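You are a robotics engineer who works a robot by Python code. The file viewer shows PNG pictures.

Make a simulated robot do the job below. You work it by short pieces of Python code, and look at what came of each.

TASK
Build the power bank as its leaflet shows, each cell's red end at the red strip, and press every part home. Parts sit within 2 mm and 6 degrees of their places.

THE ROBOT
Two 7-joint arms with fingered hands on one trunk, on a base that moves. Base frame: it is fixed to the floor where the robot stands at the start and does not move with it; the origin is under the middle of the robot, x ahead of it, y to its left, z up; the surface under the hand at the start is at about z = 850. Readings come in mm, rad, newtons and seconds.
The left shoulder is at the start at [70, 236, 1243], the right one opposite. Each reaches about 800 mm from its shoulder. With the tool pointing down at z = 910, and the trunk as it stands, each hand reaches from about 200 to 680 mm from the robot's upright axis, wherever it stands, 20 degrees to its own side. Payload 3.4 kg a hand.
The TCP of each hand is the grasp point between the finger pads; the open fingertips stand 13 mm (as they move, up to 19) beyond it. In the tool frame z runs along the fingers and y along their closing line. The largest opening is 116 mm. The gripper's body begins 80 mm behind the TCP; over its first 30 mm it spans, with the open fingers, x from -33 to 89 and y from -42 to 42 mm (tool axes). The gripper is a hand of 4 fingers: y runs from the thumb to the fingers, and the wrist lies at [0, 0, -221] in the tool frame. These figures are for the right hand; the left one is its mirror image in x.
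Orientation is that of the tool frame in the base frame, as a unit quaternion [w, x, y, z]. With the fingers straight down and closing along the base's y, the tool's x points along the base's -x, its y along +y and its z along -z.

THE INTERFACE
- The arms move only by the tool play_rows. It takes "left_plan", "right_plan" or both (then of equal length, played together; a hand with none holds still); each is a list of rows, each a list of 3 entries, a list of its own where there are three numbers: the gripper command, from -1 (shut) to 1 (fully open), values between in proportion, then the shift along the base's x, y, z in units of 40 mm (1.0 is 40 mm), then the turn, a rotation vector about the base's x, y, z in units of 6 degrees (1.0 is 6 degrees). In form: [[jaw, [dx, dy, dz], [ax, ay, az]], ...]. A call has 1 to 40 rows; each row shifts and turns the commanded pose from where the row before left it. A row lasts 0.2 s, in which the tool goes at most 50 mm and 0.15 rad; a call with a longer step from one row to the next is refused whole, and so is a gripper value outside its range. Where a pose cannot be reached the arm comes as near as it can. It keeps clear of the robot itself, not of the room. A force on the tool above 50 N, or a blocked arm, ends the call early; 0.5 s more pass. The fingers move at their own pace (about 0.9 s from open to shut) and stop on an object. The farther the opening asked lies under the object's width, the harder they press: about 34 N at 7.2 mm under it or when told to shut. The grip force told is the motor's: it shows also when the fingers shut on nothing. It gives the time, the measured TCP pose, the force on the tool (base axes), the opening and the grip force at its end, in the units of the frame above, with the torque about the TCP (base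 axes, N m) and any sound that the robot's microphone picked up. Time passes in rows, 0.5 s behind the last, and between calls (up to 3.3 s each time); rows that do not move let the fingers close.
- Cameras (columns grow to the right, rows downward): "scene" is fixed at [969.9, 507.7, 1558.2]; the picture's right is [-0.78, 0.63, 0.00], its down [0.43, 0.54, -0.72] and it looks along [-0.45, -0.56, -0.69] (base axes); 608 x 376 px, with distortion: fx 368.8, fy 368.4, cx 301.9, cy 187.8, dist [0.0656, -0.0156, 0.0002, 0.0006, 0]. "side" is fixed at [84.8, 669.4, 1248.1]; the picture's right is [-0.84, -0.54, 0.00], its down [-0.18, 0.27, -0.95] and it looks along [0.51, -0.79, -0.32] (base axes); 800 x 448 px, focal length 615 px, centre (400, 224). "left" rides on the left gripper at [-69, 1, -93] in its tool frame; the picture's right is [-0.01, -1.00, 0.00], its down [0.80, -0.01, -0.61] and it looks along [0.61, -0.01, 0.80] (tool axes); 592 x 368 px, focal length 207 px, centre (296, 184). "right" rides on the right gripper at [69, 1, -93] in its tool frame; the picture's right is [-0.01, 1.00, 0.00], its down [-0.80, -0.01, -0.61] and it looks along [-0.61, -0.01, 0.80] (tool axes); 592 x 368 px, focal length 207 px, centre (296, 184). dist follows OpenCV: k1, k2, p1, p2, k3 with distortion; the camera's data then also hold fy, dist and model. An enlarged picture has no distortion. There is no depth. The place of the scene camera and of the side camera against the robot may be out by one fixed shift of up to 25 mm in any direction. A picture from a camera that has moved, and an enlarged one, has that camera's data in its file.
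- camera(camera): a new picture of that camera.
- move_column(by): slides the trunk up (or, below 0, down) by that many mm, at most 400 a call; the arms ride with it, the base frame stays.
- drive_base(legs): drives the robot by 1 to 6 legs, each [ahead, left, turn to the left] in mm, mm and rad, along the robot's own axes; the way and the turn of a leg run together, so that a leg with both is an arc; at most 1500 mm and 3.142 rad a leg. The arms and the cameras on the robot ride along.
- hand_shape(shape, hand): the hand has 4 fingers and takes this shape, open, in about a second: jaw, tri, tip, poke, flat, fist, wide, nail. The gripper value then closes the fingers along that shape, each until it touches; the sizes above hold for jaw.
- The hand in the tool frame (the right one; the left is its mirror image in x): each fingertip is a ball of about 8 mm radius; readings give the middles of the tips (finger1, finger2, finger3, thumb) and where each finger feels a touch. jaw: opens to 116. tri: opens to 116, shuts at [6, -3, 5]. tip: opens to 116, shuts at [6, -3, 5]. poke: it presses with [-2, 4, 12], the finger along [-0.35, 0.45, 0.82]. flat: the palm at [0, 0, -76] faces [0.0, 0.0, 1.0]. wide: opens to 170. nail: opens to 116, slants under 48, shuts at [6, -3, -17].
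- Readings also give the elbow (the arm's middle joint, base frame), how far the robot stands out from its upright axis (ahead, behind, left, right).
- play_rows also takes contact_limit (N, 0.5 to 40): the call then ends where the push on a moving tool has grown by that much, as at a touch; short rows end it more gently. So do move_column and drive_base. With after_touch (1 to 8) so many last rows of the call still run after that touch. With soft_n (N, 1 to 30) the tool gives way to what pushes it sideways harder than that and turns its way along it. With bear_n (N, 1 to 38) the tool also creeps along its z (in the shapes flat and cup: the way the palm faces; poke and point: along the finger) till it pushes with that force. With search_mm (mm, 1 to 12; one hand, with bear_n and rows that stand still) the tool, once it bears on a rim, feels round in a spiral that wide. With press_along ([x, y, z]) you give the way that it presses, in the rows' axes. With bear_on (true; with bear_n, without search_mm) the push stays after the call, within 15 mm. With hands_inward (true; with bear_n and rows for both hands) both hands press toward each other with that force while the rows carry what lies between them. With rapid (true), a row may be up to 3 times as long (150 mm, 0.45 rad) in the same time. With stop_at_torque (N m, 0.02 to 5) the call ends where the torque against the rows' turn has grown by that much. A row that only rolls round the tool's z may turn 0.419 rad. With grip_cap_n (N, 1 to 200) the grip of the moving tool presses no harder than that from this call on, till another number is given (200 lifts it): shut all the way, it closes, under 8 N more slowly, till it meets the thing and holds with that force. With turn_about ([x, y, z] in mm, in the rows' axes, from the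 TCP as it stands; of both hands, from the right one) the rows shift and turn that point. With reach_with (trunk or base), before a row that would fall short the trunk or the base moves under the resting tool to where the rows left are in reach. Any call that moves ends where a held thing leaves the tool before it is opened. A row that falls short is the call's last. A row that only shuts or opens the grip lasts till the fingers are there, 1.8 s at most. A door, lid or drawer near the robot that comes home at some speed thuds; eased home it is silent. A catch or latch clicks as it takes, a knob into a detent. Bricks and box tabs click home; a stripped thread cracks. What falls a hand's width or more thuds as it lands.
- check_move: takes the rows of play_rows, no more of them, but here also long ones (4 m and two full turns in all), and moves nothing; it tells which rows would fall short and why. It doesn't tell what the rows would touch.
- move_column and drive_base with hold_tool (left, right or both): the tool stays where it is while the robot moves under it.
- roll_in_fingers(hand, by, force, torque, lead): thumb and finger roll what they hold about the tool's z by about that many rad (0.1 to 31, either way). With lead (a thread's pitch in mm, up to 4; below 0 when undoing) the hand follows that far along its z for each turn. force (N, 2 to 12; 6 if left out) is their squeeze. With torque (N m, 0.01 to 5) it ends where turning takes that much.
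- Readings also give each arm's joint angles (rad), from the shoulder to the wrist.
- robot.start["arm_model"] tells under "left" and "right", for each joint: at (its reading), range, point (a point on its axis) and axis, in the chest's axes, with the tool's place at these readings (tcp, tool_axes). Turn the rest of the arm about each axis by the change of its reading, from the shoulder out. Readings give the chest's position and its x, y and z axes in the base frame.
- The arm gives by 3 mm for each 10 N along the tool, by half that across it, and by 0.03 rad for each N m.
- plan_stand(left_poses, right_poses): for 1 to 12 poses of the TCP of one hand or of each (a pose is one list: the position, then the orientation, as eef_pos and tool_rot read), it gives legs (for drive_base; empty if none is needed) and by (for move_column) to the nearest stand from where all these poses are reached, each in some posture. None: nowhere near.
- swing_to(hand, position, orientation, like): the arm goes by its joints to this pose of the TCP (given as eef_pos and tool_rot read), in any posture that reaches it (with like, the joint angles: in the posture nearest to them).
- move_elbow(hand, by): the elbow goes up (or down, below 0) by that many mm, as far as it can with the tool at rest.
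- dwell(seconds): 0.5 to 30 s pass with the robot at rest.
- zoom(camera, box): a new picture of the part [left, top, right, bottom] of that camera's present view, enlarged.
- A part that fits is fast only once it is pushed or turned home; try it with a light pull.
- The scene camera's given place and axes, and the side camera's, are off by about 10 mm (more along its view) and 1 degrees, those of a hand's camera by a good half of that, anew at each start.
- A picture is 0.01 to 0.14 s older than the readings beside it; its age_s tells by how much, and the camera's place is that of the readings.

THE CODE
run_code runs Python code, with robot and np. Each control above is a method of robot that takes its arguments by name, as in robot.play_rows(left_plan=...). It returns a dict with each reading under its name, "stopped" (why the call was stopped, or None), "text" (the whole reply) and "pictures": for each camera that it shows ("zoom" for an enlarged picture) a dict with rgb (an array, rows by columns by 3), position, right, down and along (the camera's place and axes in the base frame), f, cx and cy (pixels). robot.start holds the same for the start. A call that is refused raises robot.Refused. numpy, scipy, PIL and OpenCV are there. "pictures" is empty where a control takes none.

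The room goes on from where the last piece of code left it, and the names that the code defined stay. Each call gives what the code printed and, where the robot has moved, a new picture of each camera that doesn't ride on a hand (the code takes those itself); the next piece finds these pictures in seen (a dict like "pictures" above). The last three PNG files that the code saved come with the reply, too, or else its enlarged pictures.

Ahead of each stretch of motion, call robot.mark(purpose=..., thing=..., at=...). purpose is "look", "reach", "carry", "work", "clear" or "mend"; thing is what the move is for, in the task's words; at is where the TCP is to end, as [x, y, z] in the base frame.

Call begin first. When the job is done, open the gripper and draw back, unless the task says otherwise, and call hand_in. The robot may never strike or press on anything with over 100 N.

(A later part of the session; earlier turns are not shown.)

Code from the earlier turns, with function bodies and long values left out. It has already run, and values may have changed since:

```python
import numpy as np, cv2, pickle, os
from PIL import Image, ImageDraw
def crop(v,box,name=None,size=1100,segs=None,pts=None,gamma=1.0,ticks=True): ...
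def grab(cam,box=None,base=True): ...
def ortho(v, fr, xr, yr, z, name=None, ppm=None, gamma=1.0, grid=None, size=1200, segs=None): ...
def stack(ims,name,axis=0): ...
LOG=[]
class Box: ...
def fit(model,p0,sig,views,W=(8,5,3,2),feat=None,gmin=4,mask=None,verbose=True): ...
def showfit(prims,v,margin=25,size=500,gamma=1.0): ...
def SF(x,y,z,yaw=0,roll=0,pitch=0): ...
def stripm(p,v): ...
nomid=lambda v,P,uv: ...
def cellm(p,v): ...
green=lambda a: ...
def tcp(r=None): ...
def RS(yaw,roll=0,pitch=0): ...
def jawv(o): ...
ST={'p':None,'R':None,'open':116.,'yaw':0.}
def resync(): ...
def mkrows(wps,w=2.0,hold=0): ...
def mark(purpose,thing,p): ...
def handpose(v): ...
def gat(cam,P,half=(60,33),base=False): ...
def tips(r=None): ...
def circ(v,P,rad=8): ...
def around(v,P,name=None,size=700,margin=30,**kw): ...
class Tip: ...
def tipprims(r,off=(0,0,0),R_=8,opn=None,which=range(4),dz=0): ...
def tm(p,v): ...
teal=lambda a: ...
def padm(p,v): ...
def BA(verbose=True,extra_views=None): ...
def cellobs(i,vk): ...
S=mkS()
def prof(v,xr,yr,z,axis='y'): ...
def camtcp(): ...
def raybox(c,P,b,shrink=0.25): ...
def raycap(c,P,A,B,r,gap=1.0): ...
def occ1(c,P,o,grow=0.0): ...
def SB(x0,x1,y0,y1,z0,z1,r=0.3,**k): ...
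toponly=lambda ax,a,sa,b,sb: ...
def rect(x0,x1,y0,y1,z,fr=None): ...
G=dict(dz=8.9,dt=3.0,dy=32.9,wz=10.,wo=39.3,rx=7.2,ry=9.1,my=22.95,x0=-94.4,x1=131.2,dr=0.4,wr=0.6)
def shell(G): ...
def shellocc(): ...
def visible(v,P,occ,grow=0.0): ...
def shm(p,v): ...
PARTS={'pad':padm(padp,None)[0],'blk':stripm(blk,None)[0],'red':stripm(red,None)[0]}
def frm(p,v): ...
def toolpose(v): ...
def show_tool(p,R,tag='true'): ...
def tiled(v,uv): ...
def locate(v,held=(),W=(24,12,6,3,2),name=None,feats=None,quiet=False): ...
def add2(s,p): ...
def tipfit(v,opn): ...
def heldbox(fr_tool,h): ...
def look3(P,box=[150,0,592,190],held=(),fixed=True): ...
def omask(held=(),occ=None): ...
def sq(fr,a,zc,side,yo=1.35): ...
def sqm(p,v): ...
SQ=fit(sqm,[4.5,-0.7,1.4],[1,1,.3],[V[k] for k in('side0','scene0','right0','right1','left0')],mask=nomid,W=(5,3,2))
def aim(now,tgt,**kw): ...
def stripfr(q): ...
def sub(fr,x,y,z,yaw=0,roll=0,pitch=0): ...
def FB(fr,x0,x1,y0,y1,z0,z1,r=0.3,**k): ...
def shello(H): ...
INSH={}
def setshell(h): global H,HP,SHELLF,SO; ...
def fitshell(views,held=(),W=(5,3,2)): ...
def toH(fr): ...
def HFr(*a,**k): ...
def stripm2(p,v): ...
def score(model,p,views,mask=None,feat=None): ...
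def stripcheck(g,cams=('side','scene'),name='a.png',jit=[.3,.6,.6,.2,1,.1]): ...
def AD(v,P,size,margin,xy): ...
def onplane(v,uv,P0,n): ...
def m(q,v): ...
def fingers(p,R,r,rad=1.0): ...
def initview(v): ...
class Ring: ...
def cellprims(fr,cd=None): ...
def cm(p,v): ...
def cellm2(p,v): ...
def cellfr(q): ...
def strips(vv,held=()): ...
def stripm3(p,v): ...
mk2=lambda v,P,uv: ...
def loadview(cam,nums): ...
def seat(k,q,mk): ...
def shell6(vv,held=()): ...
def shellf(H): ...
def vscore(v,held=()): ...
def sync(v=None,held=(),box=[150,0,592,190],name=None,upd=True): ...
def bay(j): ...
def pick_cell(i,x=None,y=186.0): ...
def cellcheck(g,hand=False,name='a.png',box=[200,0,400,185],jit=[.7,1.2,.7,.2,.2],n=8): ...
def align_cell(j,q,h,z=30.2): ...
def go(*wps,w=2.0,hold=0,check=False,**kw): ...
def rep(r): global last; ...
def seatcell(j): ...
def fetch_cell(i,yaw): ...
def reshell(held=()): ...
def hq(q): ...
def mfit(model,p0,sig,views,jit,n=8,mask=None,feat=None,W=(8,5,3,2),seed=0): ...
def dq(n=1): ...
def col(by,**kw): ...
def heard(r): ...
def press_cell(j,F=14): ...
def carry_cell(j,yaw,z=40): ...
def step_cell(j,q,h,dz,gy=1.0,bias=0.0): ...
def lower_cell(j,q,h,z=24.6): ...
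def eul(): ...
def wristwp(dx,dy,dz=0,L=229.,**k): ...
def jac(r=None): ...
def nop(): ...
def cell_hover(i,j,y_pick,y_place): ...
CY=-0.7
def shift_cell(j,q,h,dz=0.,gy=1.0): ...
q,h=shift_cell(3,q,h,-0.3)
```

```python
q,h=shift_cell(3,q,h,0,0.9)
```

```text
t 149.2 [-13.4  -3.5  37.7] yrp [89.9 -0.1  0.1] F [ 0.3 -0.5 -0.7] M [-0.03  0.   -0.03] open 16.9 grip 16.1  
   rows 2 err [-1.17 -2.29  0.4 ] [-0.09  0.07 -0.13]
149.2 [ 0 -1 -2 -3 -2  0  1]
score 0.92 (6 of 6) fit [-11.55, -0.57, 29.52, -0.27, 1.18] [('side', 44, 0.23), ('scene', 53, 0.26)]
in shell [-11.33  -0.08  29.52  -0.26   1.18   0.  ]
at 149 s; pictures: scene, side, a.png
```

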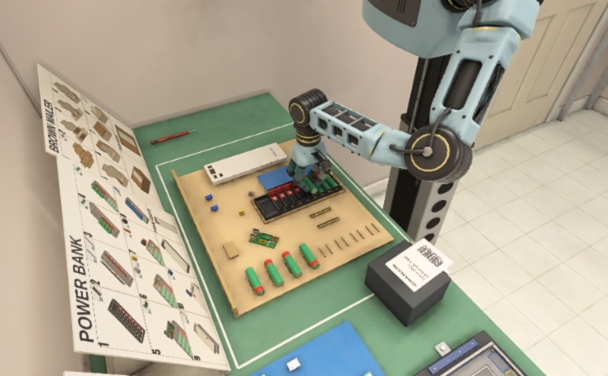

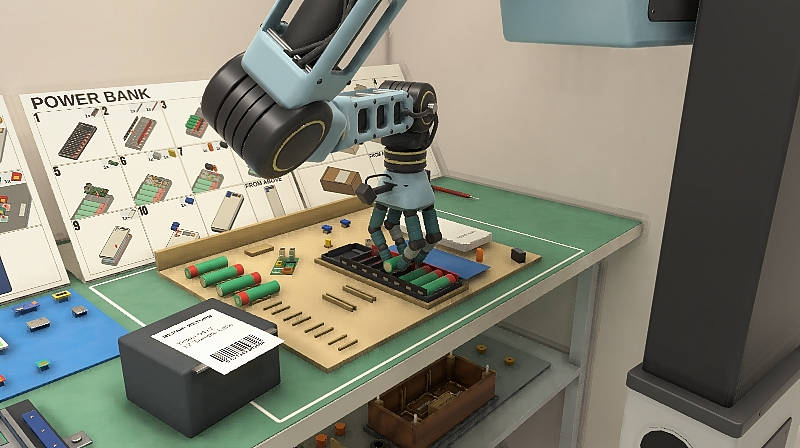

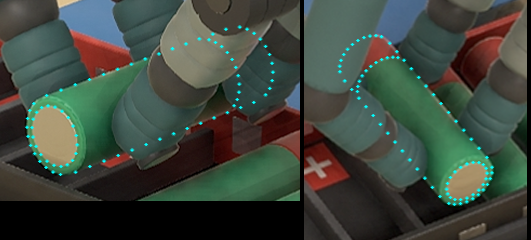

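```python
def press_cell(j,F=14):
    b=bay(j); p=S.l(ST['p'])
    mark('work','cell',(b[0],b[1],30))
    r1=go(dict(open=21,n=1.5),dict(open=21,n=1),dict(open=0.3,n=2),w=0.6)
    if heard(r1): print('SOUND',heard(r1))
    r=go(dict(d=(0,0,-3),v=3),dict(d=(0,0,-12),v=2.5),w=0,hold=1,contact_limit=F)
    seatcell(j)
    if heard(r1)+heard(r)!=['heard: snap']: raise Exception('sound: %s'%(heard(r1)+heard(r)))
press_cell(3); nop()
```

```text
t 151.6 [-13.6  -3.6  37.8] yrp [89.9 -0.1  0.1] F [-0.  -0.1 -0.1] M [-0.01 -0.   -0.01] open 0.3 grip 16.0  
   rows 6 err [-1.35 -2.42  0.5 ] [-0.09  0.07 -0.13]
t 153.4 [-12.1  -4.4  31.4] yrp [90.1 -0.3 -0. ] F [-0.1  0.5  1.4] M [0.02 0.04 0.03] open 0.3 grip 5.7 STOP stopped in row 7 (left hand): the force on the tool changed by as much as was asked; the c ['heard: snap']
at 153 s; pictures: scene, side, a.png
```

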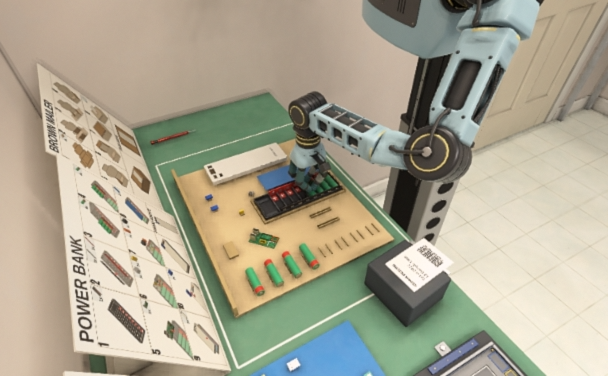

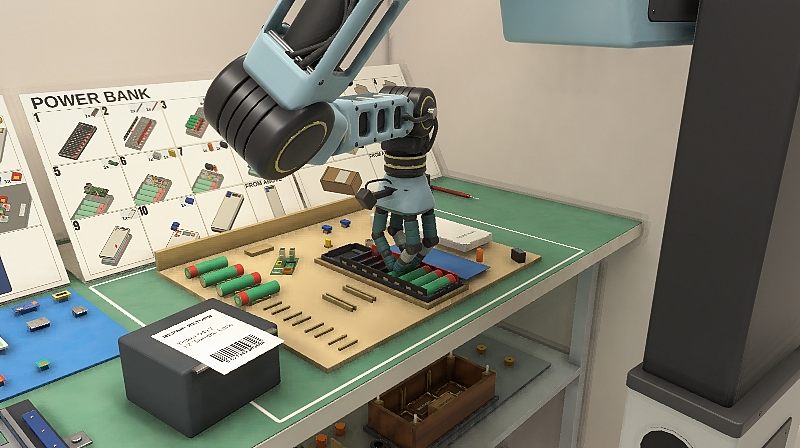

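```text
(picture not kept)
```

```python
ST['p']=ST['p']+S.R@np.array([-0.6,-1.4,0.2])
def carry_cell(j,yaw,z=41.5):
    b=bay(j); p=S.l(ST['p']); mark('carry','cell',(b[0],b[1],z))
    flip=abs(yaw-ST['yaw'])>90; zt=60 if flip else 54
    go(dict(d=(0,0,10),v=9),dict(p=(p[0],p[1]-3,zt-3),v=22),dict(p=(b[0],b[1]+CY+7,zt),yaw=yaw,v=35),dict(p=(b[0],b[1]+CY+3,z+4),v=7),dict(p=(b[0],b[1]+CY,z),n=3),hold=1)
    if last['stopped']: raise Exception('stopped')
CY=0.0
q,h=cell_hover(4,4,90,-90)
```

```text
t 156.4 [ 91.1 185.2  14.4] yrp [90.  -0.3 -0.2] F [-0.3  0.6 -0.3] M [ 0.02  0.   -0.02] open 25.4 grip 0.0  
   rows 12 err [-0.82 -0.8   0.06] [-0.31 -0.19 -0.05]
t 157.7 [ 91.1 185.1  14.2] yrp [90.  -0.3 -0.2] F [0. 0. 0.] M [-0.02 -0.   -0.01] open 16.8 grip 16.1  
   rows 2 err [-0.8  -0.9  -0.14] [-0.31 -0.19 -0.05]
   touch [[-19.5, 9.1, 5.6], [19.5, 10.1, 3.9], [18.6, -8.5, 5.2], [-17.4, -9.0, 4.0]]
t 164.4 [11.2 -2.7 41.2] yrp [-89.9   0.1   0.3] F [ 0.3  0.1 -0.1] M [-0.    0.01  0.  ] open 16.7 grip 15.6  
   rows 33 err [ 0.31 -2.21 -0.34] [0.14 0.34 0.12]
fit [-0.25, -0.52, 0.02] [('side', 54, 0.24), ('scene', 178, 0.2)]
score 0.93 (12 of 12) fit [12.22, -2.42, 33.22, 0.07, -0.84] [('side', 43, 0.24), ('scene', 52, 0.25)]
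in shell [12.47 -1.9  33.22  0.05 -0.84  0.  ]
at 164 s; pictures: scene, side, a.png
```

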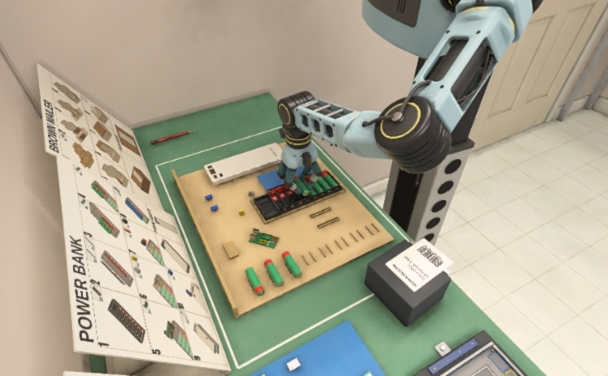

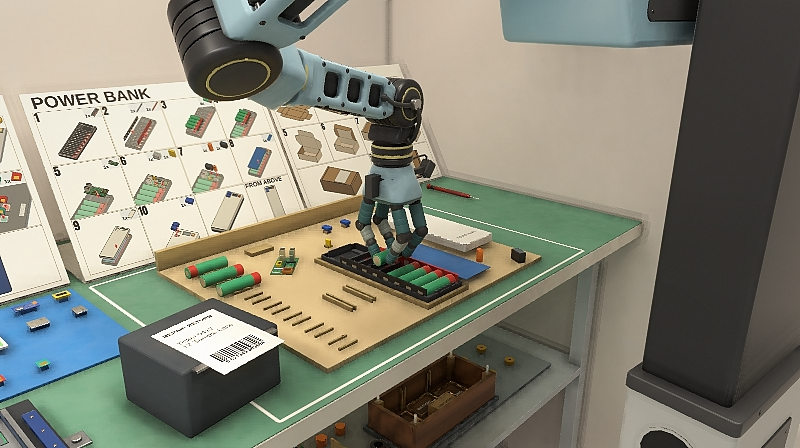

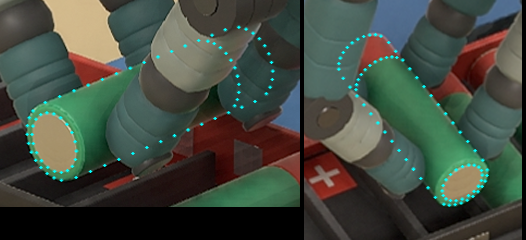

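```python
q,h=step_cell(4,q,h,30.1-h[2],bias=-1.35)
```

```text
t 165.4 [11.3 -2.8 37.6] yrp [-90.    0.1   0.3] F [-0.2  0.9  0. ] M [-0.02 -0.01  0.  ] open 16.7 grip 15.5  
   rows 4 err [ 1.8  -2.99 -0.82] [0.14 0.34 0.03]
165.4 [-5  0 -5  0 -6 -5  3]
score 0.91 (5 of 5) fit [10.02, -2.31, 31.0, -0.04, -0.91] [('side', 44, 0.22), ('scene', 52, 0.24)]
in shell [10.27 -1.8  31.   -0.06 -0.91  0.  ]
at 165 s; pictures: scene, side, a.png
```

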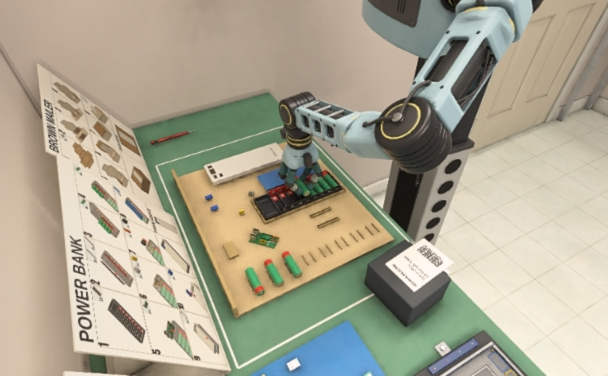

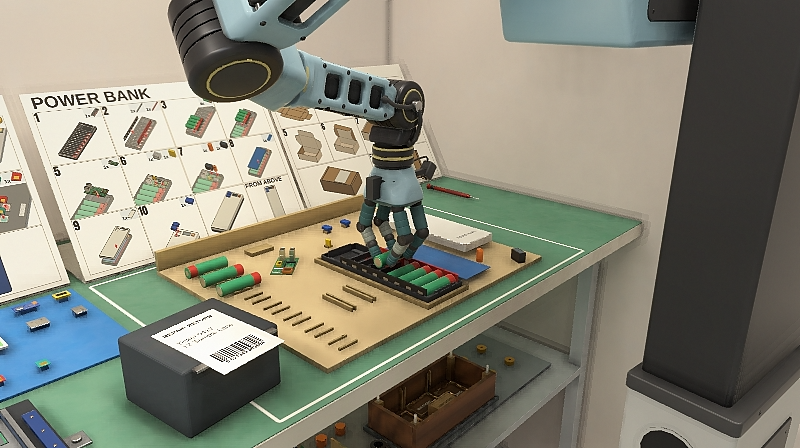

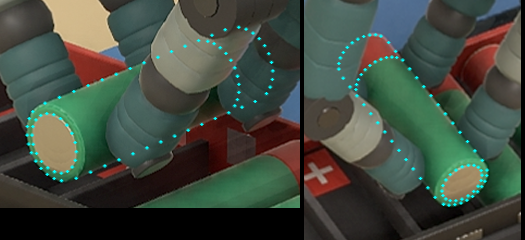

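```python
q,h=shift_cell(4,q,h,-0.6,0.9)
```

```text
t 166.1 [11.2 -1.8 37.4] yrp [-89.9   0.1   0.3] F [ 0.3  0.5 -0.6] M [-0.03 -0.01  0.01] open 16.7 grip 16.1  
   rows 2 err [ 0.9  -3.67 -0.42] [0.14 0.34 0.12]
166.1 [ 1  3  2  0  0 -2 -3]
score 0.88 (6 of 6) fit [10.61, -1.27, 30.07, 0.02, -0.9] [('side', 43, 0.23), ('scene', 52, 0.26)]
in shell [10.86 -0.75 30.07 -0.01 -0.9   0.  ]
at 166 s; pictures: scene, side, a.png
```

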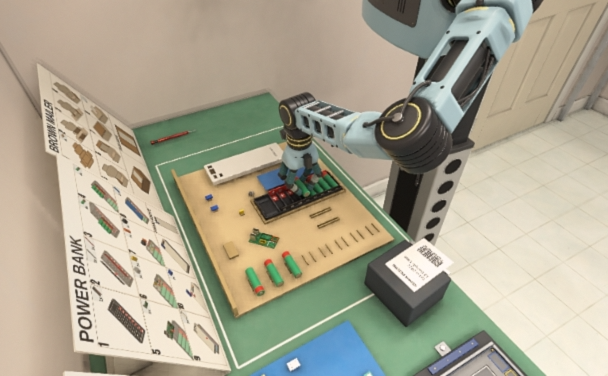

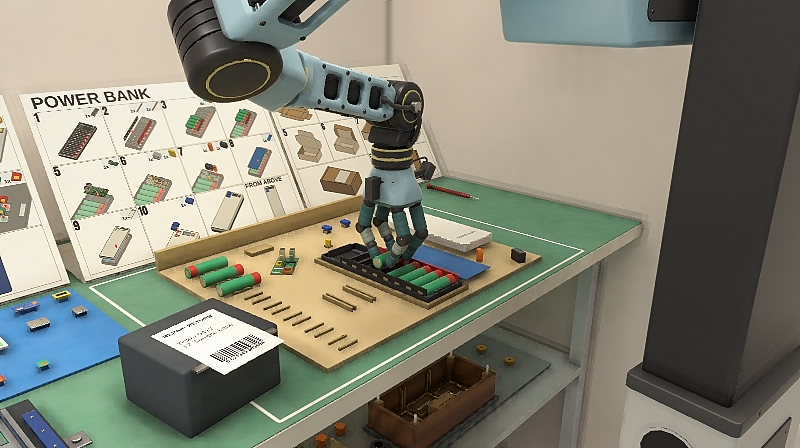

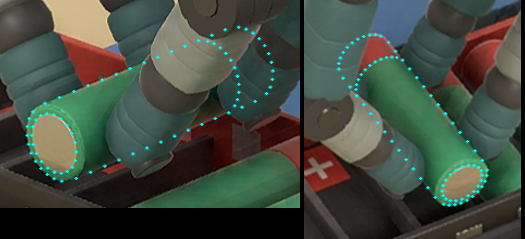

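```python
q,h=shift_cell(4,q,h,0,0.9)
def okcell(j,h): return abs(h[1]+h[4]*0.08)<0.55 and abs(h[0]-22.2*(j-3.5))<1.0
if okcell(4,h): press_cell(4)
```

```text
t 166.7 [11.9 -0.5 36.9] yrp [-90.    0.1   0.3] F [ 0.3  0.7 -0.6] M [0.03 0.05 0.  ] open 16.7 grip 16.5  
   rows 2 err [ 1.61 -3.17 -0.92] [0.14 0.34 0.03]
166.7 [ 0  4  0  0  2 -2 -4]
score 0.90 (6 of 6) fit [11.26, -0.38, 30.05, -0.02, -0.83] [('side', 44, 0.25), ('scene', 51, 0.24)]
in shell [11.51  0.14 30.05 -0.05 -0.83  0.  ]
t 169.1 [12.  -0.4 37.1] yrp [-89.9   0.1   0.3] F [-0.1 -0.1 -0.1] M [ 0.   -0.03 -0.01] open 0.0 grip 16.4  
   rows 6 err [ 1.69 -3.06 -0.72] [0.14 0.34 0.12]
t 170.8 [12.3 -0.7 32. ] yrp [-90.    0.2   0.4] F [-0.9  0.6  1.7] M [0.03 0.02 0.02] open 0.0 grip 16.3 STOP stopped in row 6 (left hand): the force on the tool changed by as much as was asked; the c ['heard: snap']
at 171 s; pictures: scene, side, a.png
```

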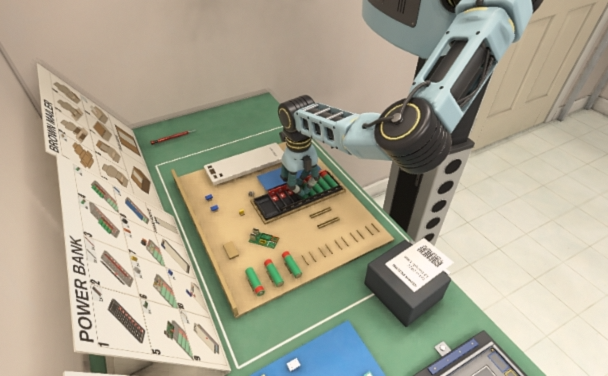

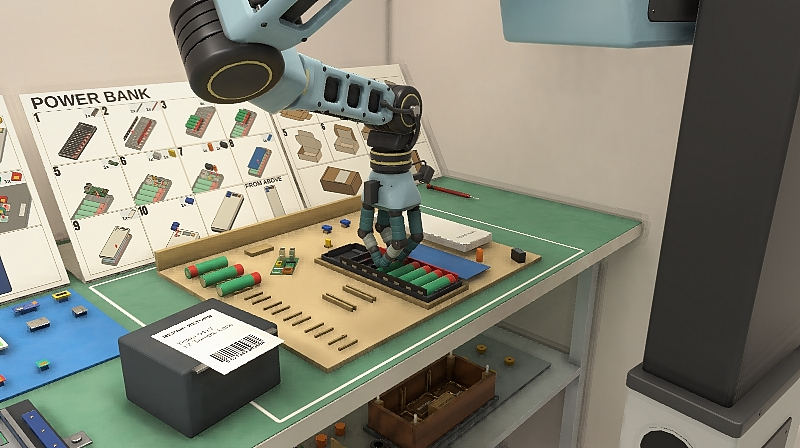

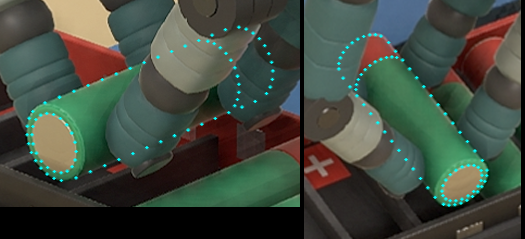

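```python
ST['p']=ST['p']+S.R@np.array([0.8,-1.5,-0.3])
CY=2.2
q,h=cell_hover(5,5,-90,-90)
```

```text
t 174.2 [135.4 186.1  14.3] yrp [-90.    0.4   0.4] F [-1.  -0.8  0. ] M [ 0.01 -0.01 -0.04] open 25.3 grip 0.1  
   rows 13 err [-0.48  0.12 -0.04] [0.37 0.44 0.03]
t 175.5 [136.  185.8  14.9] yrp [-89.9   0.5   0.3] F [-0.   0.1  0.1] M [-0.01 -0.01  0.03] open 15.6 grip 15.8  
   rows 2 err [ 0.08 -0.19  0.56] [0.55 0.29 0.12]
   touch [[-19.7, 8.3, 4.1], [18.6, 8.8, 4.8], [19.5, -8.7, 5.0], [-18.7, -9.2, 3.4]]
t 179.6 [34.7  1.9 40.5] yrp [-89.9   0.5   0.3] F [-0.3  0.7 -0.4] M [-0.01 -0.01 -0.02] open 15.6 grip 16.0  
   rows 16 err [ 1.7   0.2  -1.04] [0.55 0.29 0.12]
fit [-0.17, -0.57, 0.03] [('side', 37, 0.36), ('scene', 151, 0.16)]
score 0.90 (11 of 12) fit [34.75, 0.98, 33.91, 0.12, 0.33] [('side', 45, 0.22), ('scene', 54, 0.22)]
in shell [34.91  1.53 33.91  0.08  0.33 -0.  ]
at 180 s; pictures: scene, side, a.png
```

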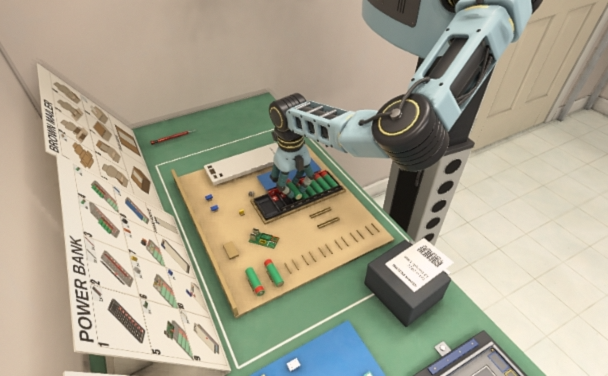

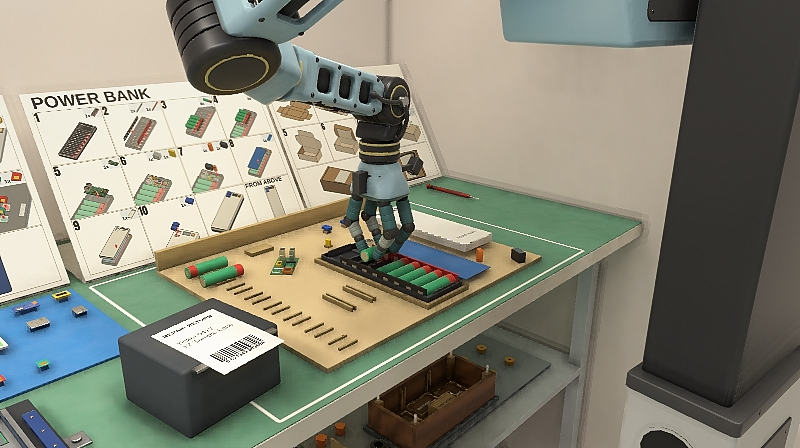

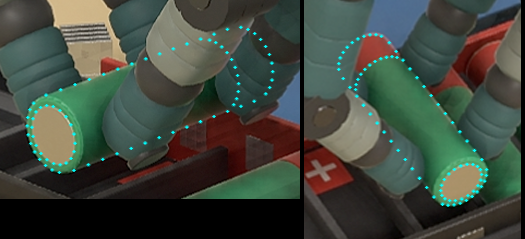

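```python
def finish_cell(j,q,h):
    q,h=step_cell(j,q,h,30.0-h[2])
    for k in range(3):
        if okcell(j,h): break
        q,h=shift_cell(j,q,h,min(0,30.0-h[2])*0.5,0.9)
    if okcell(j,h): press_cell(j)
    return q,h
q,h=finish_cell(5,q,h)
```

```text
t 180.8 [31.8 -0.8 37.4] yrp [-89.9   0.5   0.3] F [-0.8 -0.6 -0.7] M [ 0.02 -0.02 -0.01] open 14.6 grip 16.1  
   rows 5 err [ 0.32 -0.94 -0.23] [0.55 0.29 0.12]
180.8 [ -7 -12  -6 -11  -7  -5   7]
score 0.90 (5 of 5) fit [32.17, -1.18, 29.42, -0.41, 0.77] [('side', 43, 0.24), ('scene', 54, 0.26)]
in shell [32.34 -0.63 29.42 -0.44  0.77  0.  ]
t 181.6 [33.2  0.1 36.5] yrp [-89.9   0.5   0.3] F [-0.1  1.1 -0.4] M [-0.03 -0.01 -0.03] open 14.6 grip 15.6  
   rows 2 err [ 0.82 -0.5  -1.13] [0.55 0.29 0.12]
181.6 [ 0  0  0 -7  2 -4 -5]
score 0.90 (6 of 6) fit [33.68, -0.62, 28.24, -0.28, 0.83] [('side', 45, 0.22), ('scene', 53, 0.24)]
in shell [33.84 -0.07 28.24 -0.31  0.83  0.  ]
t 184.7 [33.2  0.2 36.9] yrp [-89.9   0.5   0.3] F [ 0.1 -0.1 -0.1] M [ 0.    0.   -0.02] open 0.0 grip 15.8  
   rows 6 err [ 0.8  -0.4  -0.73] [0.55 0.29 0.12]
t 186.5 [33.2 -1.2 30.6] yrp [-90.1   0.3   0.2] F [-1.9  1.7  2.9] M [-0.    0.03 -0.01] open 0.0 grip 4.3 STOP stopped in row 7 (left hand): the force on the tool changed by as much as was asked; the c ['heard: snap']
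at 186 s; pictures: scene, side, a.png
```

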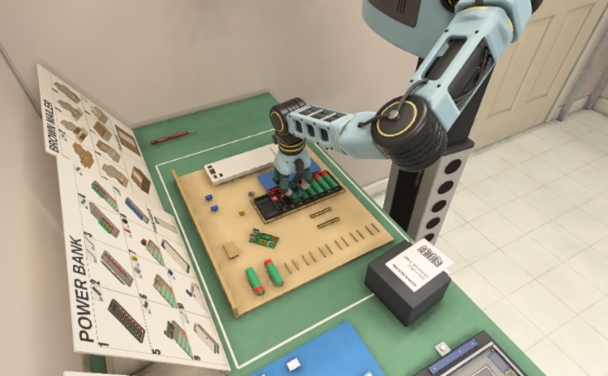

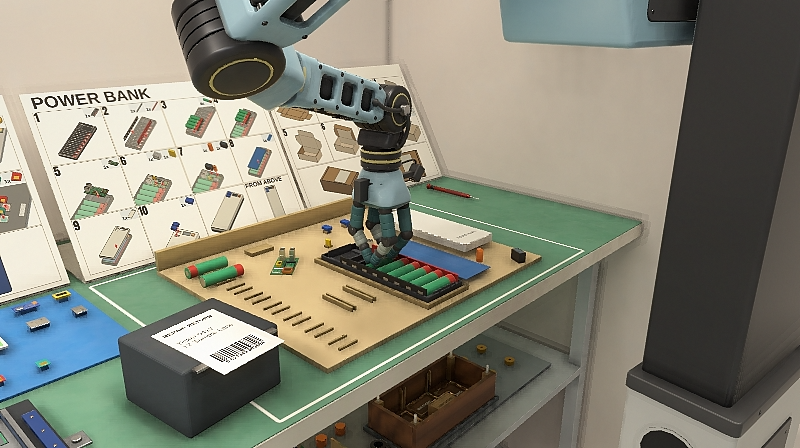

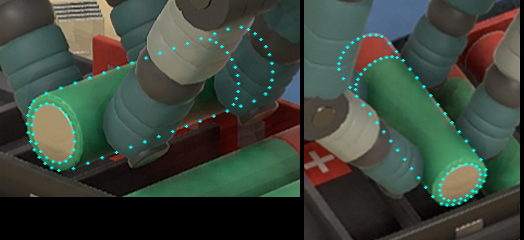

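```python
CY=1.6
ST['p']=ST['p']+S.R@np.array([0.5,0,0])
q,h=cell_hover(6,6,-90,-90)
```

```text
t 189.7 [180.7 185.2  13.5] yrp [-89.9   0.5   0.2] F [-0.2 -0.5 -0.5] M [ 0.01 -0.04  0.01] open 26.1 grip 0.1  
   rows 13 err [ 0.78 -0.83 -0.84] [0.47 0.2  0.12]
t 190.9 [180.7 185.1  13.3] yrp [-90.    0.4   0.1] F [-0.2  0.   0.2] M [ 0.   -0.01 -0.03] open 16.9 grip 16.1  
   rows 2 err [ 0.8  -0.93 -1.04] [0.4  0.11 0.03]
   touch [[-18.9, 8.6, 5.3], [19.2, 8.8, 5.1], [19.5, -8.8, 5.1], [-19.4, -9.2, 4.4]]
t 194.3 [56.4  0.6 41.6] yrp [-90.    0.4   0.1] F [ 0.8 -0.1 -0.9] M [-0.01 -0.02  0.01] open 16.7 grip 16.2  
   rows 16 err [ 1.11 -0.45  0.06] [0.4  0.11 0.03]
fit [1.28, -0.26, -0.15] [('side', 30, 1.91), ('scene', 110, 0.74)]
score 0.90 (11 of 12) fit [56.21, 1.26, 33.86, 0.43, 0.53] [('side', 45, 0.22), ('scene', 54, 0.25)]
in shell [54.93  1.66 33.86  0.59  0.53  0.  ]
at 194 s; pictures: scene, side, a.png
```

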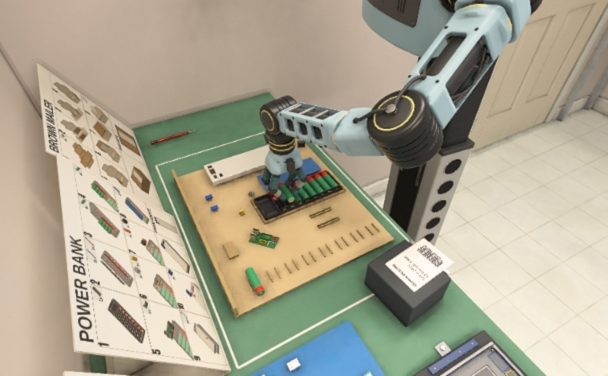

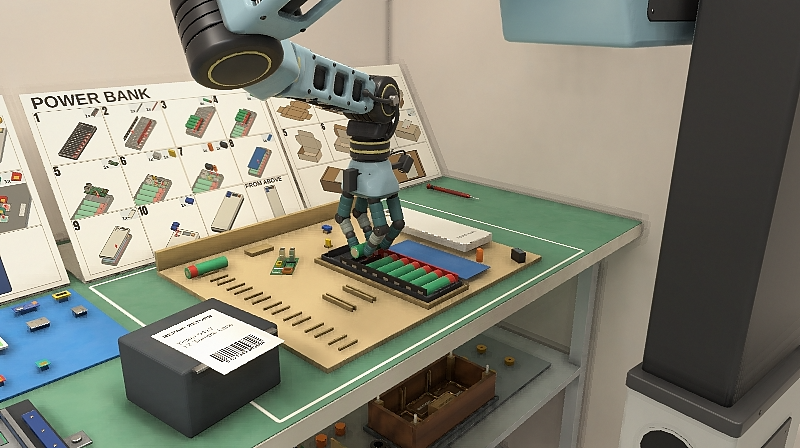

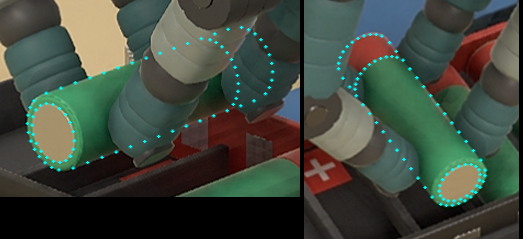

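```python
INSH['red']=lambda H: Box(sub(H,-0.04,-34.95,9.86,0,0.8),[87.9,1.3,9.93],0.5)
INSH['blk']=lambda H: Box(sub(H,-0.02,34.82,10.07,0,0.3),[87.9,1.3,9.93],0.5)
def shellf(H):
    f=[FB(H,22.2*k-G['dt']/2,22.2*k+G['dt']/2,-G['dy'],G['dy'],0,G['dz'],G['dr'],skip=toponly,step=5) for k in ([4] if 'c7' not in INSH else [])]
    f.append(FB(H,G['x0'],G['x1'],-G['wo'],G['wo'],-2.4,G['wz'],G['wr'],skip=lambda ax,a,sa,b,sb: ax==2 or sb<0,step=4))
    f+=[INSH['red'](H),INSH['blk'](H)]
    return f
def fitshell(views,held=(),W=(5,3,2)):
    def m(p,v):
        Hh=SF(p[0],p[1],0,p[2]); f=shellf(Hh)
        if v.cam in('side','scene'): f+=[sq(INSH[k](Hh).fr,SQ[0],SQ[1],1,SQ[2]) for k in('red','blk')]
        return f
    sv={k:PARTS.pop(k) for k in('red','blk')}
    ex=[Box(sv['red'].fr,[87,0.6,9.3]),Box(sv['blk'].fr,[87,0.6,9.3])]
    h=mfit(m,HP,[1,1,1],views,[.3,.4,.05],n=4,W=W,mask=omask(list(held)+ex)); setshell(h); return h
setshell([-0.2,-0.5,0.02])
vv=reshell(cellm2(q,None)[:1]); h=hq(q); print(h)
Image.fromarray(showfit(shellf(H),vv[0],size=900,gamma=0.7)).save('a.png')
```

```text
score 0.84 (4 of 4) fit [-0.24, -0.43, -0.05] [('side', 144, 0.27), ('scene', 151, 0.25)]
[56.45  1.74 33.86  0.49  0.53  0.  ]
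at 194 s; pictures: a.png
```

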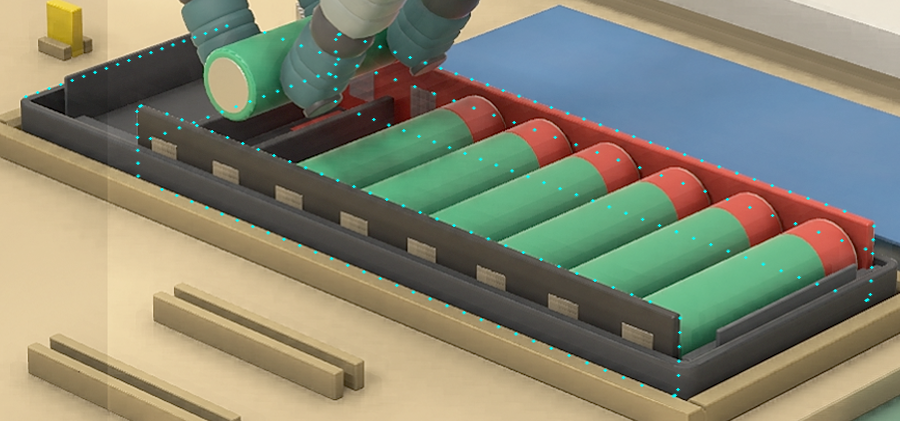

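```python
q,h=finish_cell(6,q,h)
```

```text
t 195.6 [56.1 -2.4 37.6] yrp [-89.9   0.4   0.3] F [ 0.6  0.2 -0.6] M [-0.02  0.01  0.01] open 16.8 grip 15.6  
   rows 5 err [ 1.75 -1.62 -0.08] [0.38 0.28 0.12]
195.6 [ -7  -6  -4 -14  -4  -9  -2]
score 0.92 (5 of 5) fit [55.69, 0.02, 29.54, 0.19, 0.35] [('side', 46, 0.21), ('scene', 55, 0.24)]
in shell [55.94  0.5  29.54  0.24  0.35  0.  ]
t 198.1 [56.1 -2.4 37.3] yrp [-89.9   0.5   0.2] F [-0.  -0.  -0.1] M [-0.06 -0.01 -0.04] open 0.0 grip 15.7  
   rows 6 err [ 1.75 -1.62 -0.38] [0.47 0.2  0.12]
t 199.8 [56.4 -3.  31.3] yrp [-89.9   0.5   0.2] F [-0.2  1.3  2.9] M [ 0.06  0.01 -0.02] open 0.0 grip 10.3 STOP stopped in row 6 (left hand): the force on the tool changed by as much as was asked; the c ['heard: snap']
at 200 s; pictures: scene, side, a.png
```

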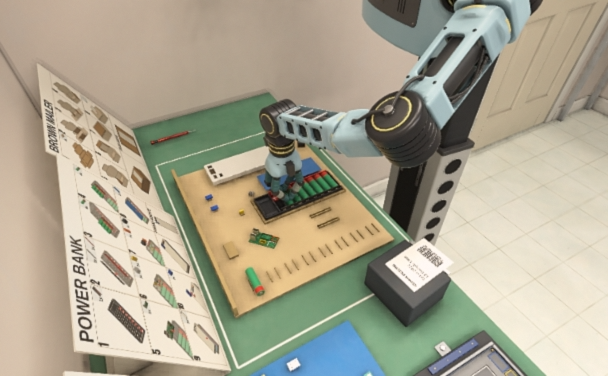

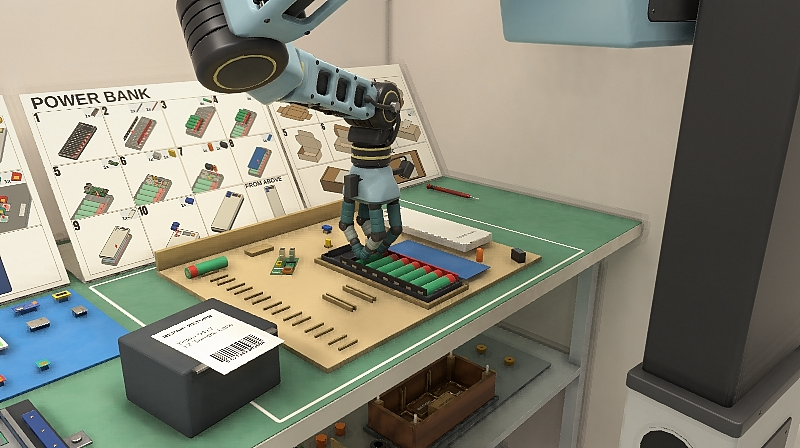

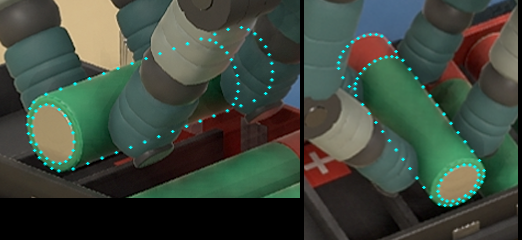

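```python
p=S.l(ST['p'])
rows=mkrows([dict(p=(p[0],p[1],46),v=14),dict(p=(224,184,50),yaw=-90,open=25),dict(p=(224,186,14.3),v=14)])[0]
t=robot.check_move(left_plan=rows)['text']; print(t)
if 'every row is in reach' in t:
    CY=1.0
    q,h=cell_hover(7,7,-90,90)
```

```text
every row is in reach
left fingertips at the last pose, as now bent (base frame): [[806.0, 93.0, 869.0], [812.0, 130.0, 869.0], [802.0, 132.0, 869.0], [796.0, 95.0, 869.0]]
t 203.5 [226.9 183.8  16.1] yrp [-90.1   0.5   0.2] F [-0.9  0.1 -0.9] M [-0.03 -0.04 -0.01] open 25.3 grip 0.1  
   rows 13 err [ 3.03 -2.23  1.76] [ 0.47  0.2  -0.13]
t 204.8 [226.6 183.8  16.4] yrp [-90.    0.4   0.3] F [-0.5  0.   0.6] M [ 0.02 -0.02  0.01] open 14.4 grip 16.3  
   rows 2 err [ 2.71 -2.18  2.06] [ 0.38  0.28 -0.05]
   touch [[-18.9, 6.6, 4.9], [19.2, 7.0, 5.1], [18.7, -9.9, 6.6], [-17.9, -9.8, 4.4]]
t 207.1 [201.6 155.   58.4] yrp [-60.9   0.2   0.2] F [-0.4  0.   0. ] M [-0.    0.02 -0.03] open 0.6 grip 0.1 STOP stopped in row 9 (left hand): the held thing left the tool; the commanded pose is now the  ['heard: thud']
Traceback (most recent call last):
  File "code107", line 7, in <module>
    q,h=cell_hover(7,7,-90,90)
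        ~~~~~~~~~~^^^^^^^^^^^^
  File "code93", line 5, in cell_hover
    carry_cell(j,y_place,41.5)
    ~~~~~~~~~~^^^^^^^^^^^^^^^^
  File "code98", line 7, in carry_cell
    if last['stopped']: raise Exception('stopped')
                        ^^^^^^^^^^^^^^^^^^^^^^^^^^
Exception: stopped
at 207 s; pictures: scene, side
```

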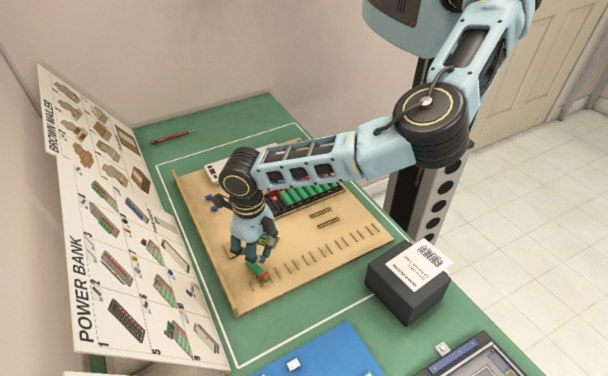

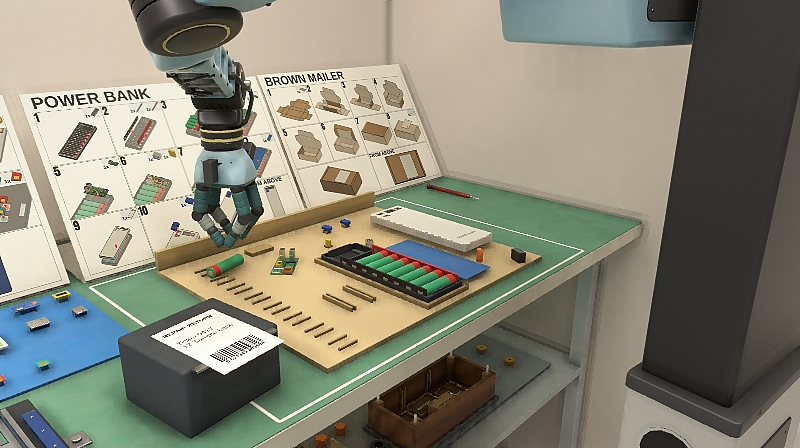

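```python
Pts=S.w([[160,120,0],[250,120,0],[160,230,0],[250,230,0],[200,120,25]])
vs=gat('side',Pts); vc=gat('scene',Pts); vh=grab('left',[130,0,460,190],base=False); vh.read=last
stack([around(vs,Pts,size=700,margin=10),ortho(vc,S,(160,250),(120,230),8,ppm=4.5)],'a.png',1)
ortho(vh,S,(160,250),(120,230),8,'b.png',ppm=5);
```

```text
at 207 s; pictures: a.png, b.png
```

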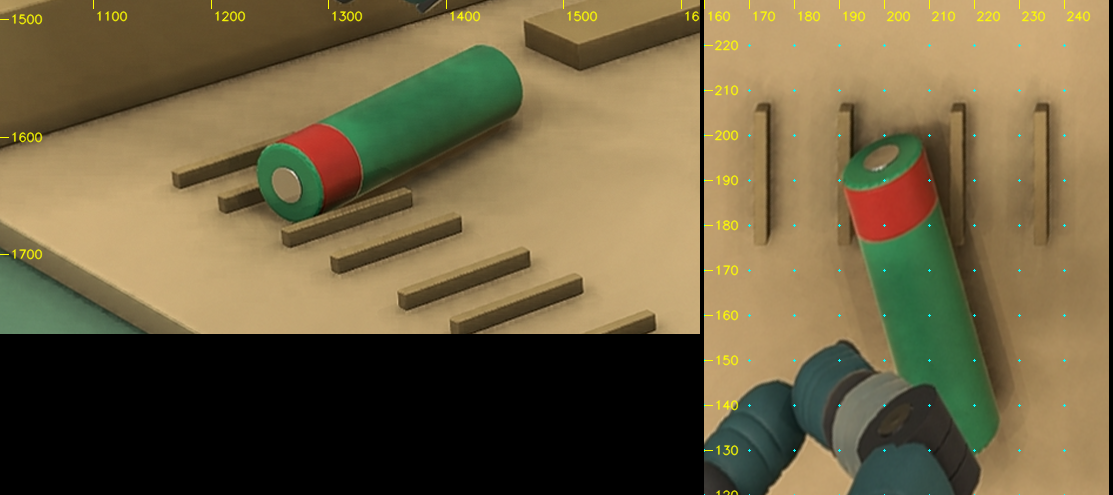

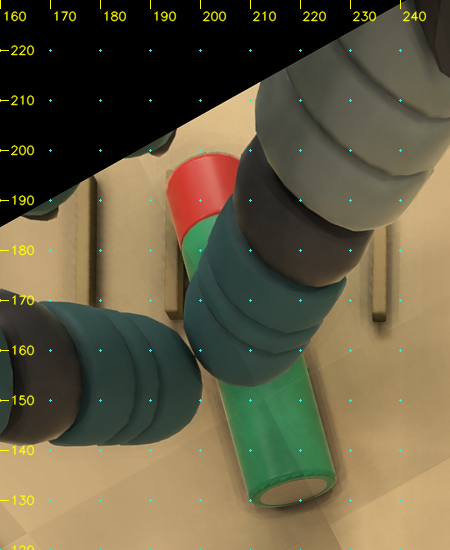

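```python
mk=lambda v,P,uv: visible(v,P,fingers(*tcp(),last,0.9))&tiled(v,uv)
qc=mfit(cellm2,[209,164,6.8,196,0],[3,3,1,5,2],[vs,vc],[1,1.5,.3,1.5,.2],n=8,mask=mk)
PARTS['cellx']=cellm2(qc,None)[0]
RAILS=[SB(-84.1+44*i+s*9.3-1.5,-84.1+44*i+s*9.3+1.5,170.5,201.5,-2.4,0.8) for i in range(8) for s in(-1,1)]
yw=-90+(qc[3]-180); print(yw); ST['yaw']=-61; ST['open']=0
mark('mend','cell',(qc[0],qc[1],30))
go(dict(p=(qc[0],qc[1],42),yaw=yw,roll=0,pitch=0,open=25,v=14),dict(p=(qc[0],qc[1],26),v=9),hold=1)
# hand relative to the cell, from the hand camera
vh=grab('left',[200,20,400,230],base=False); vh.read=last
def hand_on(vh,prims,held=()):
    c=initview(vh); best=[]
    for d in [c[3:]*0.4,np.zeros(3),c[3:],[1.5,0,0],[-1.5,0,0]]:
        vh.prior=np.r_[c[:3]*0.2,d]; vh.extra=vh.prior.copy()
        locate(vh,held,W=(14,7,3),quiet=True,feats=prims); tp,tR=toolpose(vh)
        best.append((score(lambda p,v:prims,None,[vh],lambda v,P,uv:visible(v,P,fingers(tp,tR,last),1)&tiled(v,uv)),vh.extra.copy()))
    best.sort(key=lambda a:-a[0]); vh.extra=best[0][1]; vh.prior=np.r_[c[:3]*0.2,vh.extra[3:]*0.8+c[3:]*0.08]
    p,R=locate(vh,held,W=(3,2),feats=prims); print('   scores',[round(float(s),2) for s,x in best],'true-cmd',S.R.T@(p-ST['p'])); return p,R
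p,R=hand_on(vh,cellm2(qc,None))
Image.fromarray(showfit(cellm2(qc,None),vh,size=600,margin=200)).save('a.png')
```

```text
score 0.86 (7 of 8) fit [208.0, 162.92, 6.63, 195.81, -0.14] [('side', 81, 0.26), ('scene', 65, 0.32)]
-74.18855386425258
t 208.6 [209.  163.   26.5] yrp [-74.2  -0.1   0.1] F [ 0.4 -0.4  0.3] M [-0.01 -0.    0.  ] open 25.0 grip 0.1  
   rows 7 err [0.97 0.06 0.46] [-0.1   0.06  0.03]
   locate n 61 med 0.31 in1.5 0.98 extra [-0.49 -0.04  0.11] [ 0.81 -0.19  0.71] sd [0.16 0.56 0.24]
   true [208.95 163.56  25.71] yaw -74.23 roll 0.50 pitch 0.31
   scores [0.83, 0.78, 0.78, 0.77, 0.22] true-cmd [ 0.95  0.64 -0.29]
at 209 s; pictures: scene, side, a.png
```

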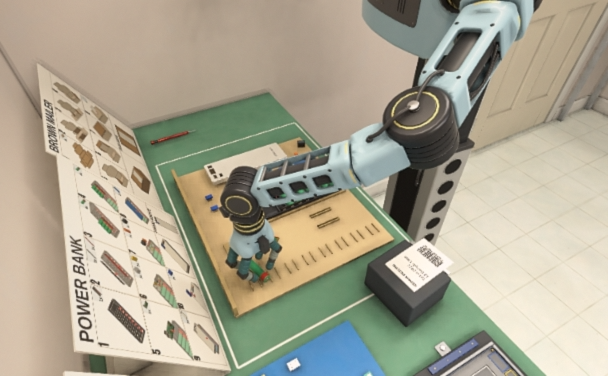

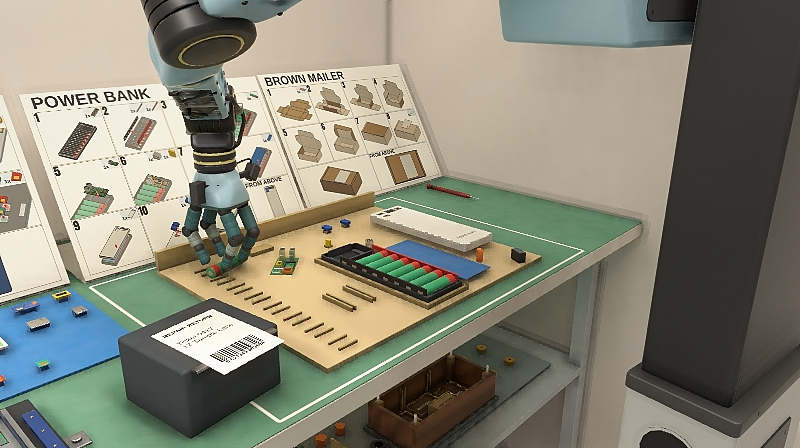

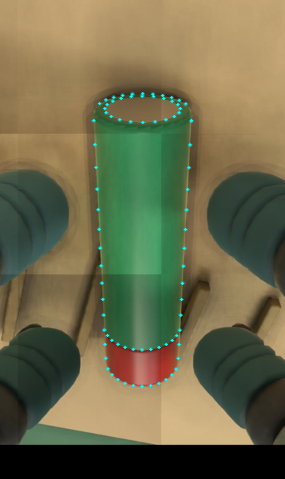

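```python
ST['p']=p
mark('mend','cell',(qc[0],qc[1],13.4))
go(dict(p=(qc[0],qc[1],13.2),v=5),w=1,contact_limit=3)
r=go(dict(open=0,n=1),w=0,hold=1,grip_cap_n=16); print(r.get('left_touch'))
PARTS.pop('cellx')
if S.l(tcp()[0])[2]<15.2 and r['left_opening']>13:
    CY=1.0
    carry_cell(7,90)
    g=[bay(7)[0],bay(7)[1],34,0,0]; reshell(cellm2(g,None)[:1])
    q,h=cellcheck(g,jit=[1.2,2,1,.2,.2],n=14)
```

```text
t 209.8 [206.9 161.9  14.3] yrp [-74.2  -0.1   0.1] F [ 0.1 -0.4 -0.2] M [0.   0.04 0.  ] open 25.0 grip 0.0  
   rows 4 err [-1.09 -0.99  1.06] [-0.1   0.06  0.03]
t 210.8 [207.  161.4  14.6] yrp [-74.2   0.1   0.1] F [-0.2  0.1  1.3] M [ 0.02  0.05 -0.11] open 13.0 grip 16.2  
   rows 2 err [-1.01 -1.48  1.36] [0.06 0.1  0.03]
[[-19.0, 8.8, 6.1], [20.3, 14.1, 10.6], [15.9, -14.6, 12.1], [-17.4, -9.4, 6.6]]
at 211 s; pictures: scene, side
```

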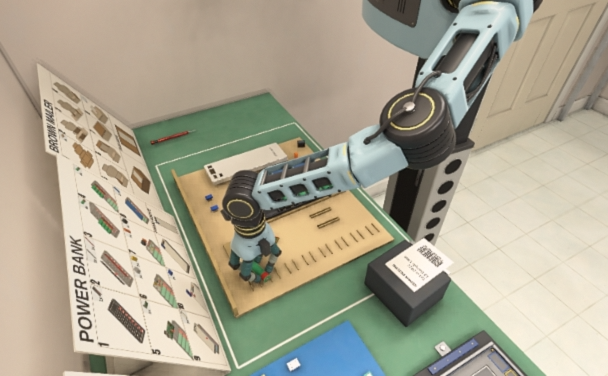

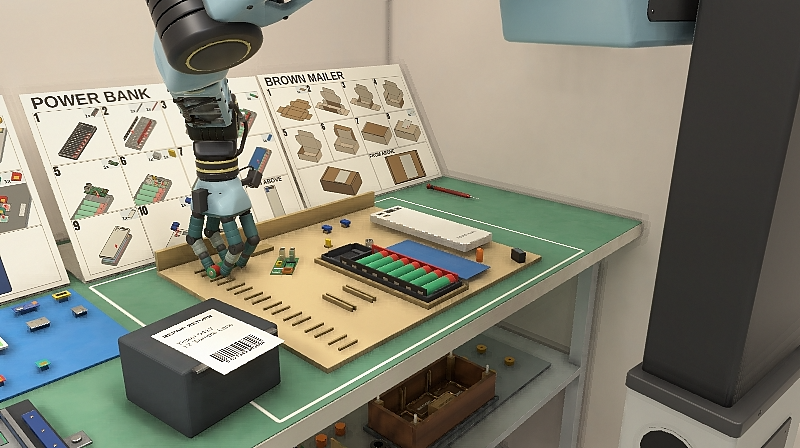

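```python
print(r['left_fingertips'])
vs=gat('side',Pts); vh=grab('left',[230,60,370,240],base=False)
stack([around(vs,S.w([[190,160,0],[225,200,0],[200,140,25]]),size=750,margin=30),crop(vh,[1400,500,2200,1440],None,700,gamma=0.7)],'a.png',1);
```

```text
[[-19.5, 13.5, 5.5], [19.4, 15.2, 5.6], [18.9, -15.3, 4.5], [-18.1, -14.0, 3.8]]
at 211 s; pictures: a.png
```

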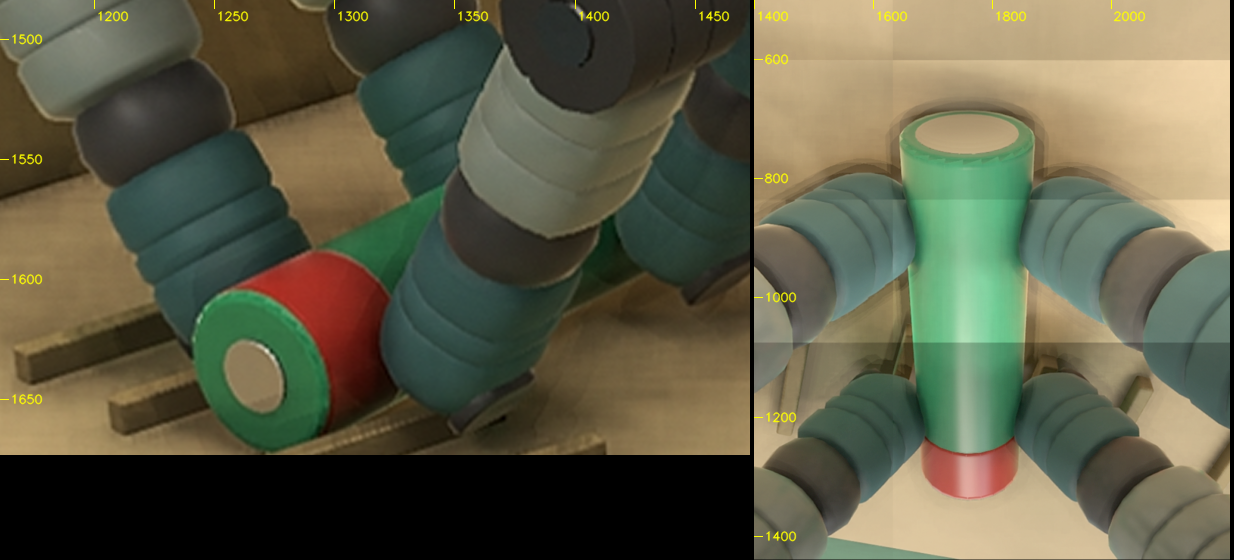

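```python
mark('mend','cell',(qc[0],qc[1],22))
r=go(dict(d=(0,0,3),v=1.5),dict(d=(0,0,6),v=4),w=0,hold=1); print(r.get('left_touch'),r['left_fingertips'])
g=np.array(qc)+[0,0,9,0,0]; Pts=S.w([[g[0]+a,g[1]+b,g[2]+c] for a in(-16,16) for b in(-42,42) for c in(-12,10)])
vv=[gat('side',Pts),gat('scene',Pts)]
q=mfit(cellm2,g,[3,3,2,3,3],vv,[1,1,.8,.5,1],n=8,mask=omask()); nop()
```

```text
t 212.2 [207.7 160.7  22.5] yrp [-74.2   0.    0. ] F [ 0.9 -0.5 -0.3] M [ 0.01 -0.01  0.03] open 13.4 grip 16.5  
   rows 5 err [-0.28 -2.17  0.26] [0.   0.   0.03]
[[-19.1, 8.3, 4.3], [18.8, 8.3, 5.5], [18.8, -8.6, 6.0], [-17.1, -8.6, 4.8]] [[-19.5, 13.5, 5.5], [19.1, 14.5, 3.6], [18.8, -14.8, 4.0], [-18.1, -14.0, 3.8]]
score 0.89 (8 of 8) fit [207.61, 162.97, 14.88, 196.62, -0.45] [('side', 49, 0.24), ('scene', 54, 0.36)]
at 212 s; pictures: scene, side, a.png
```

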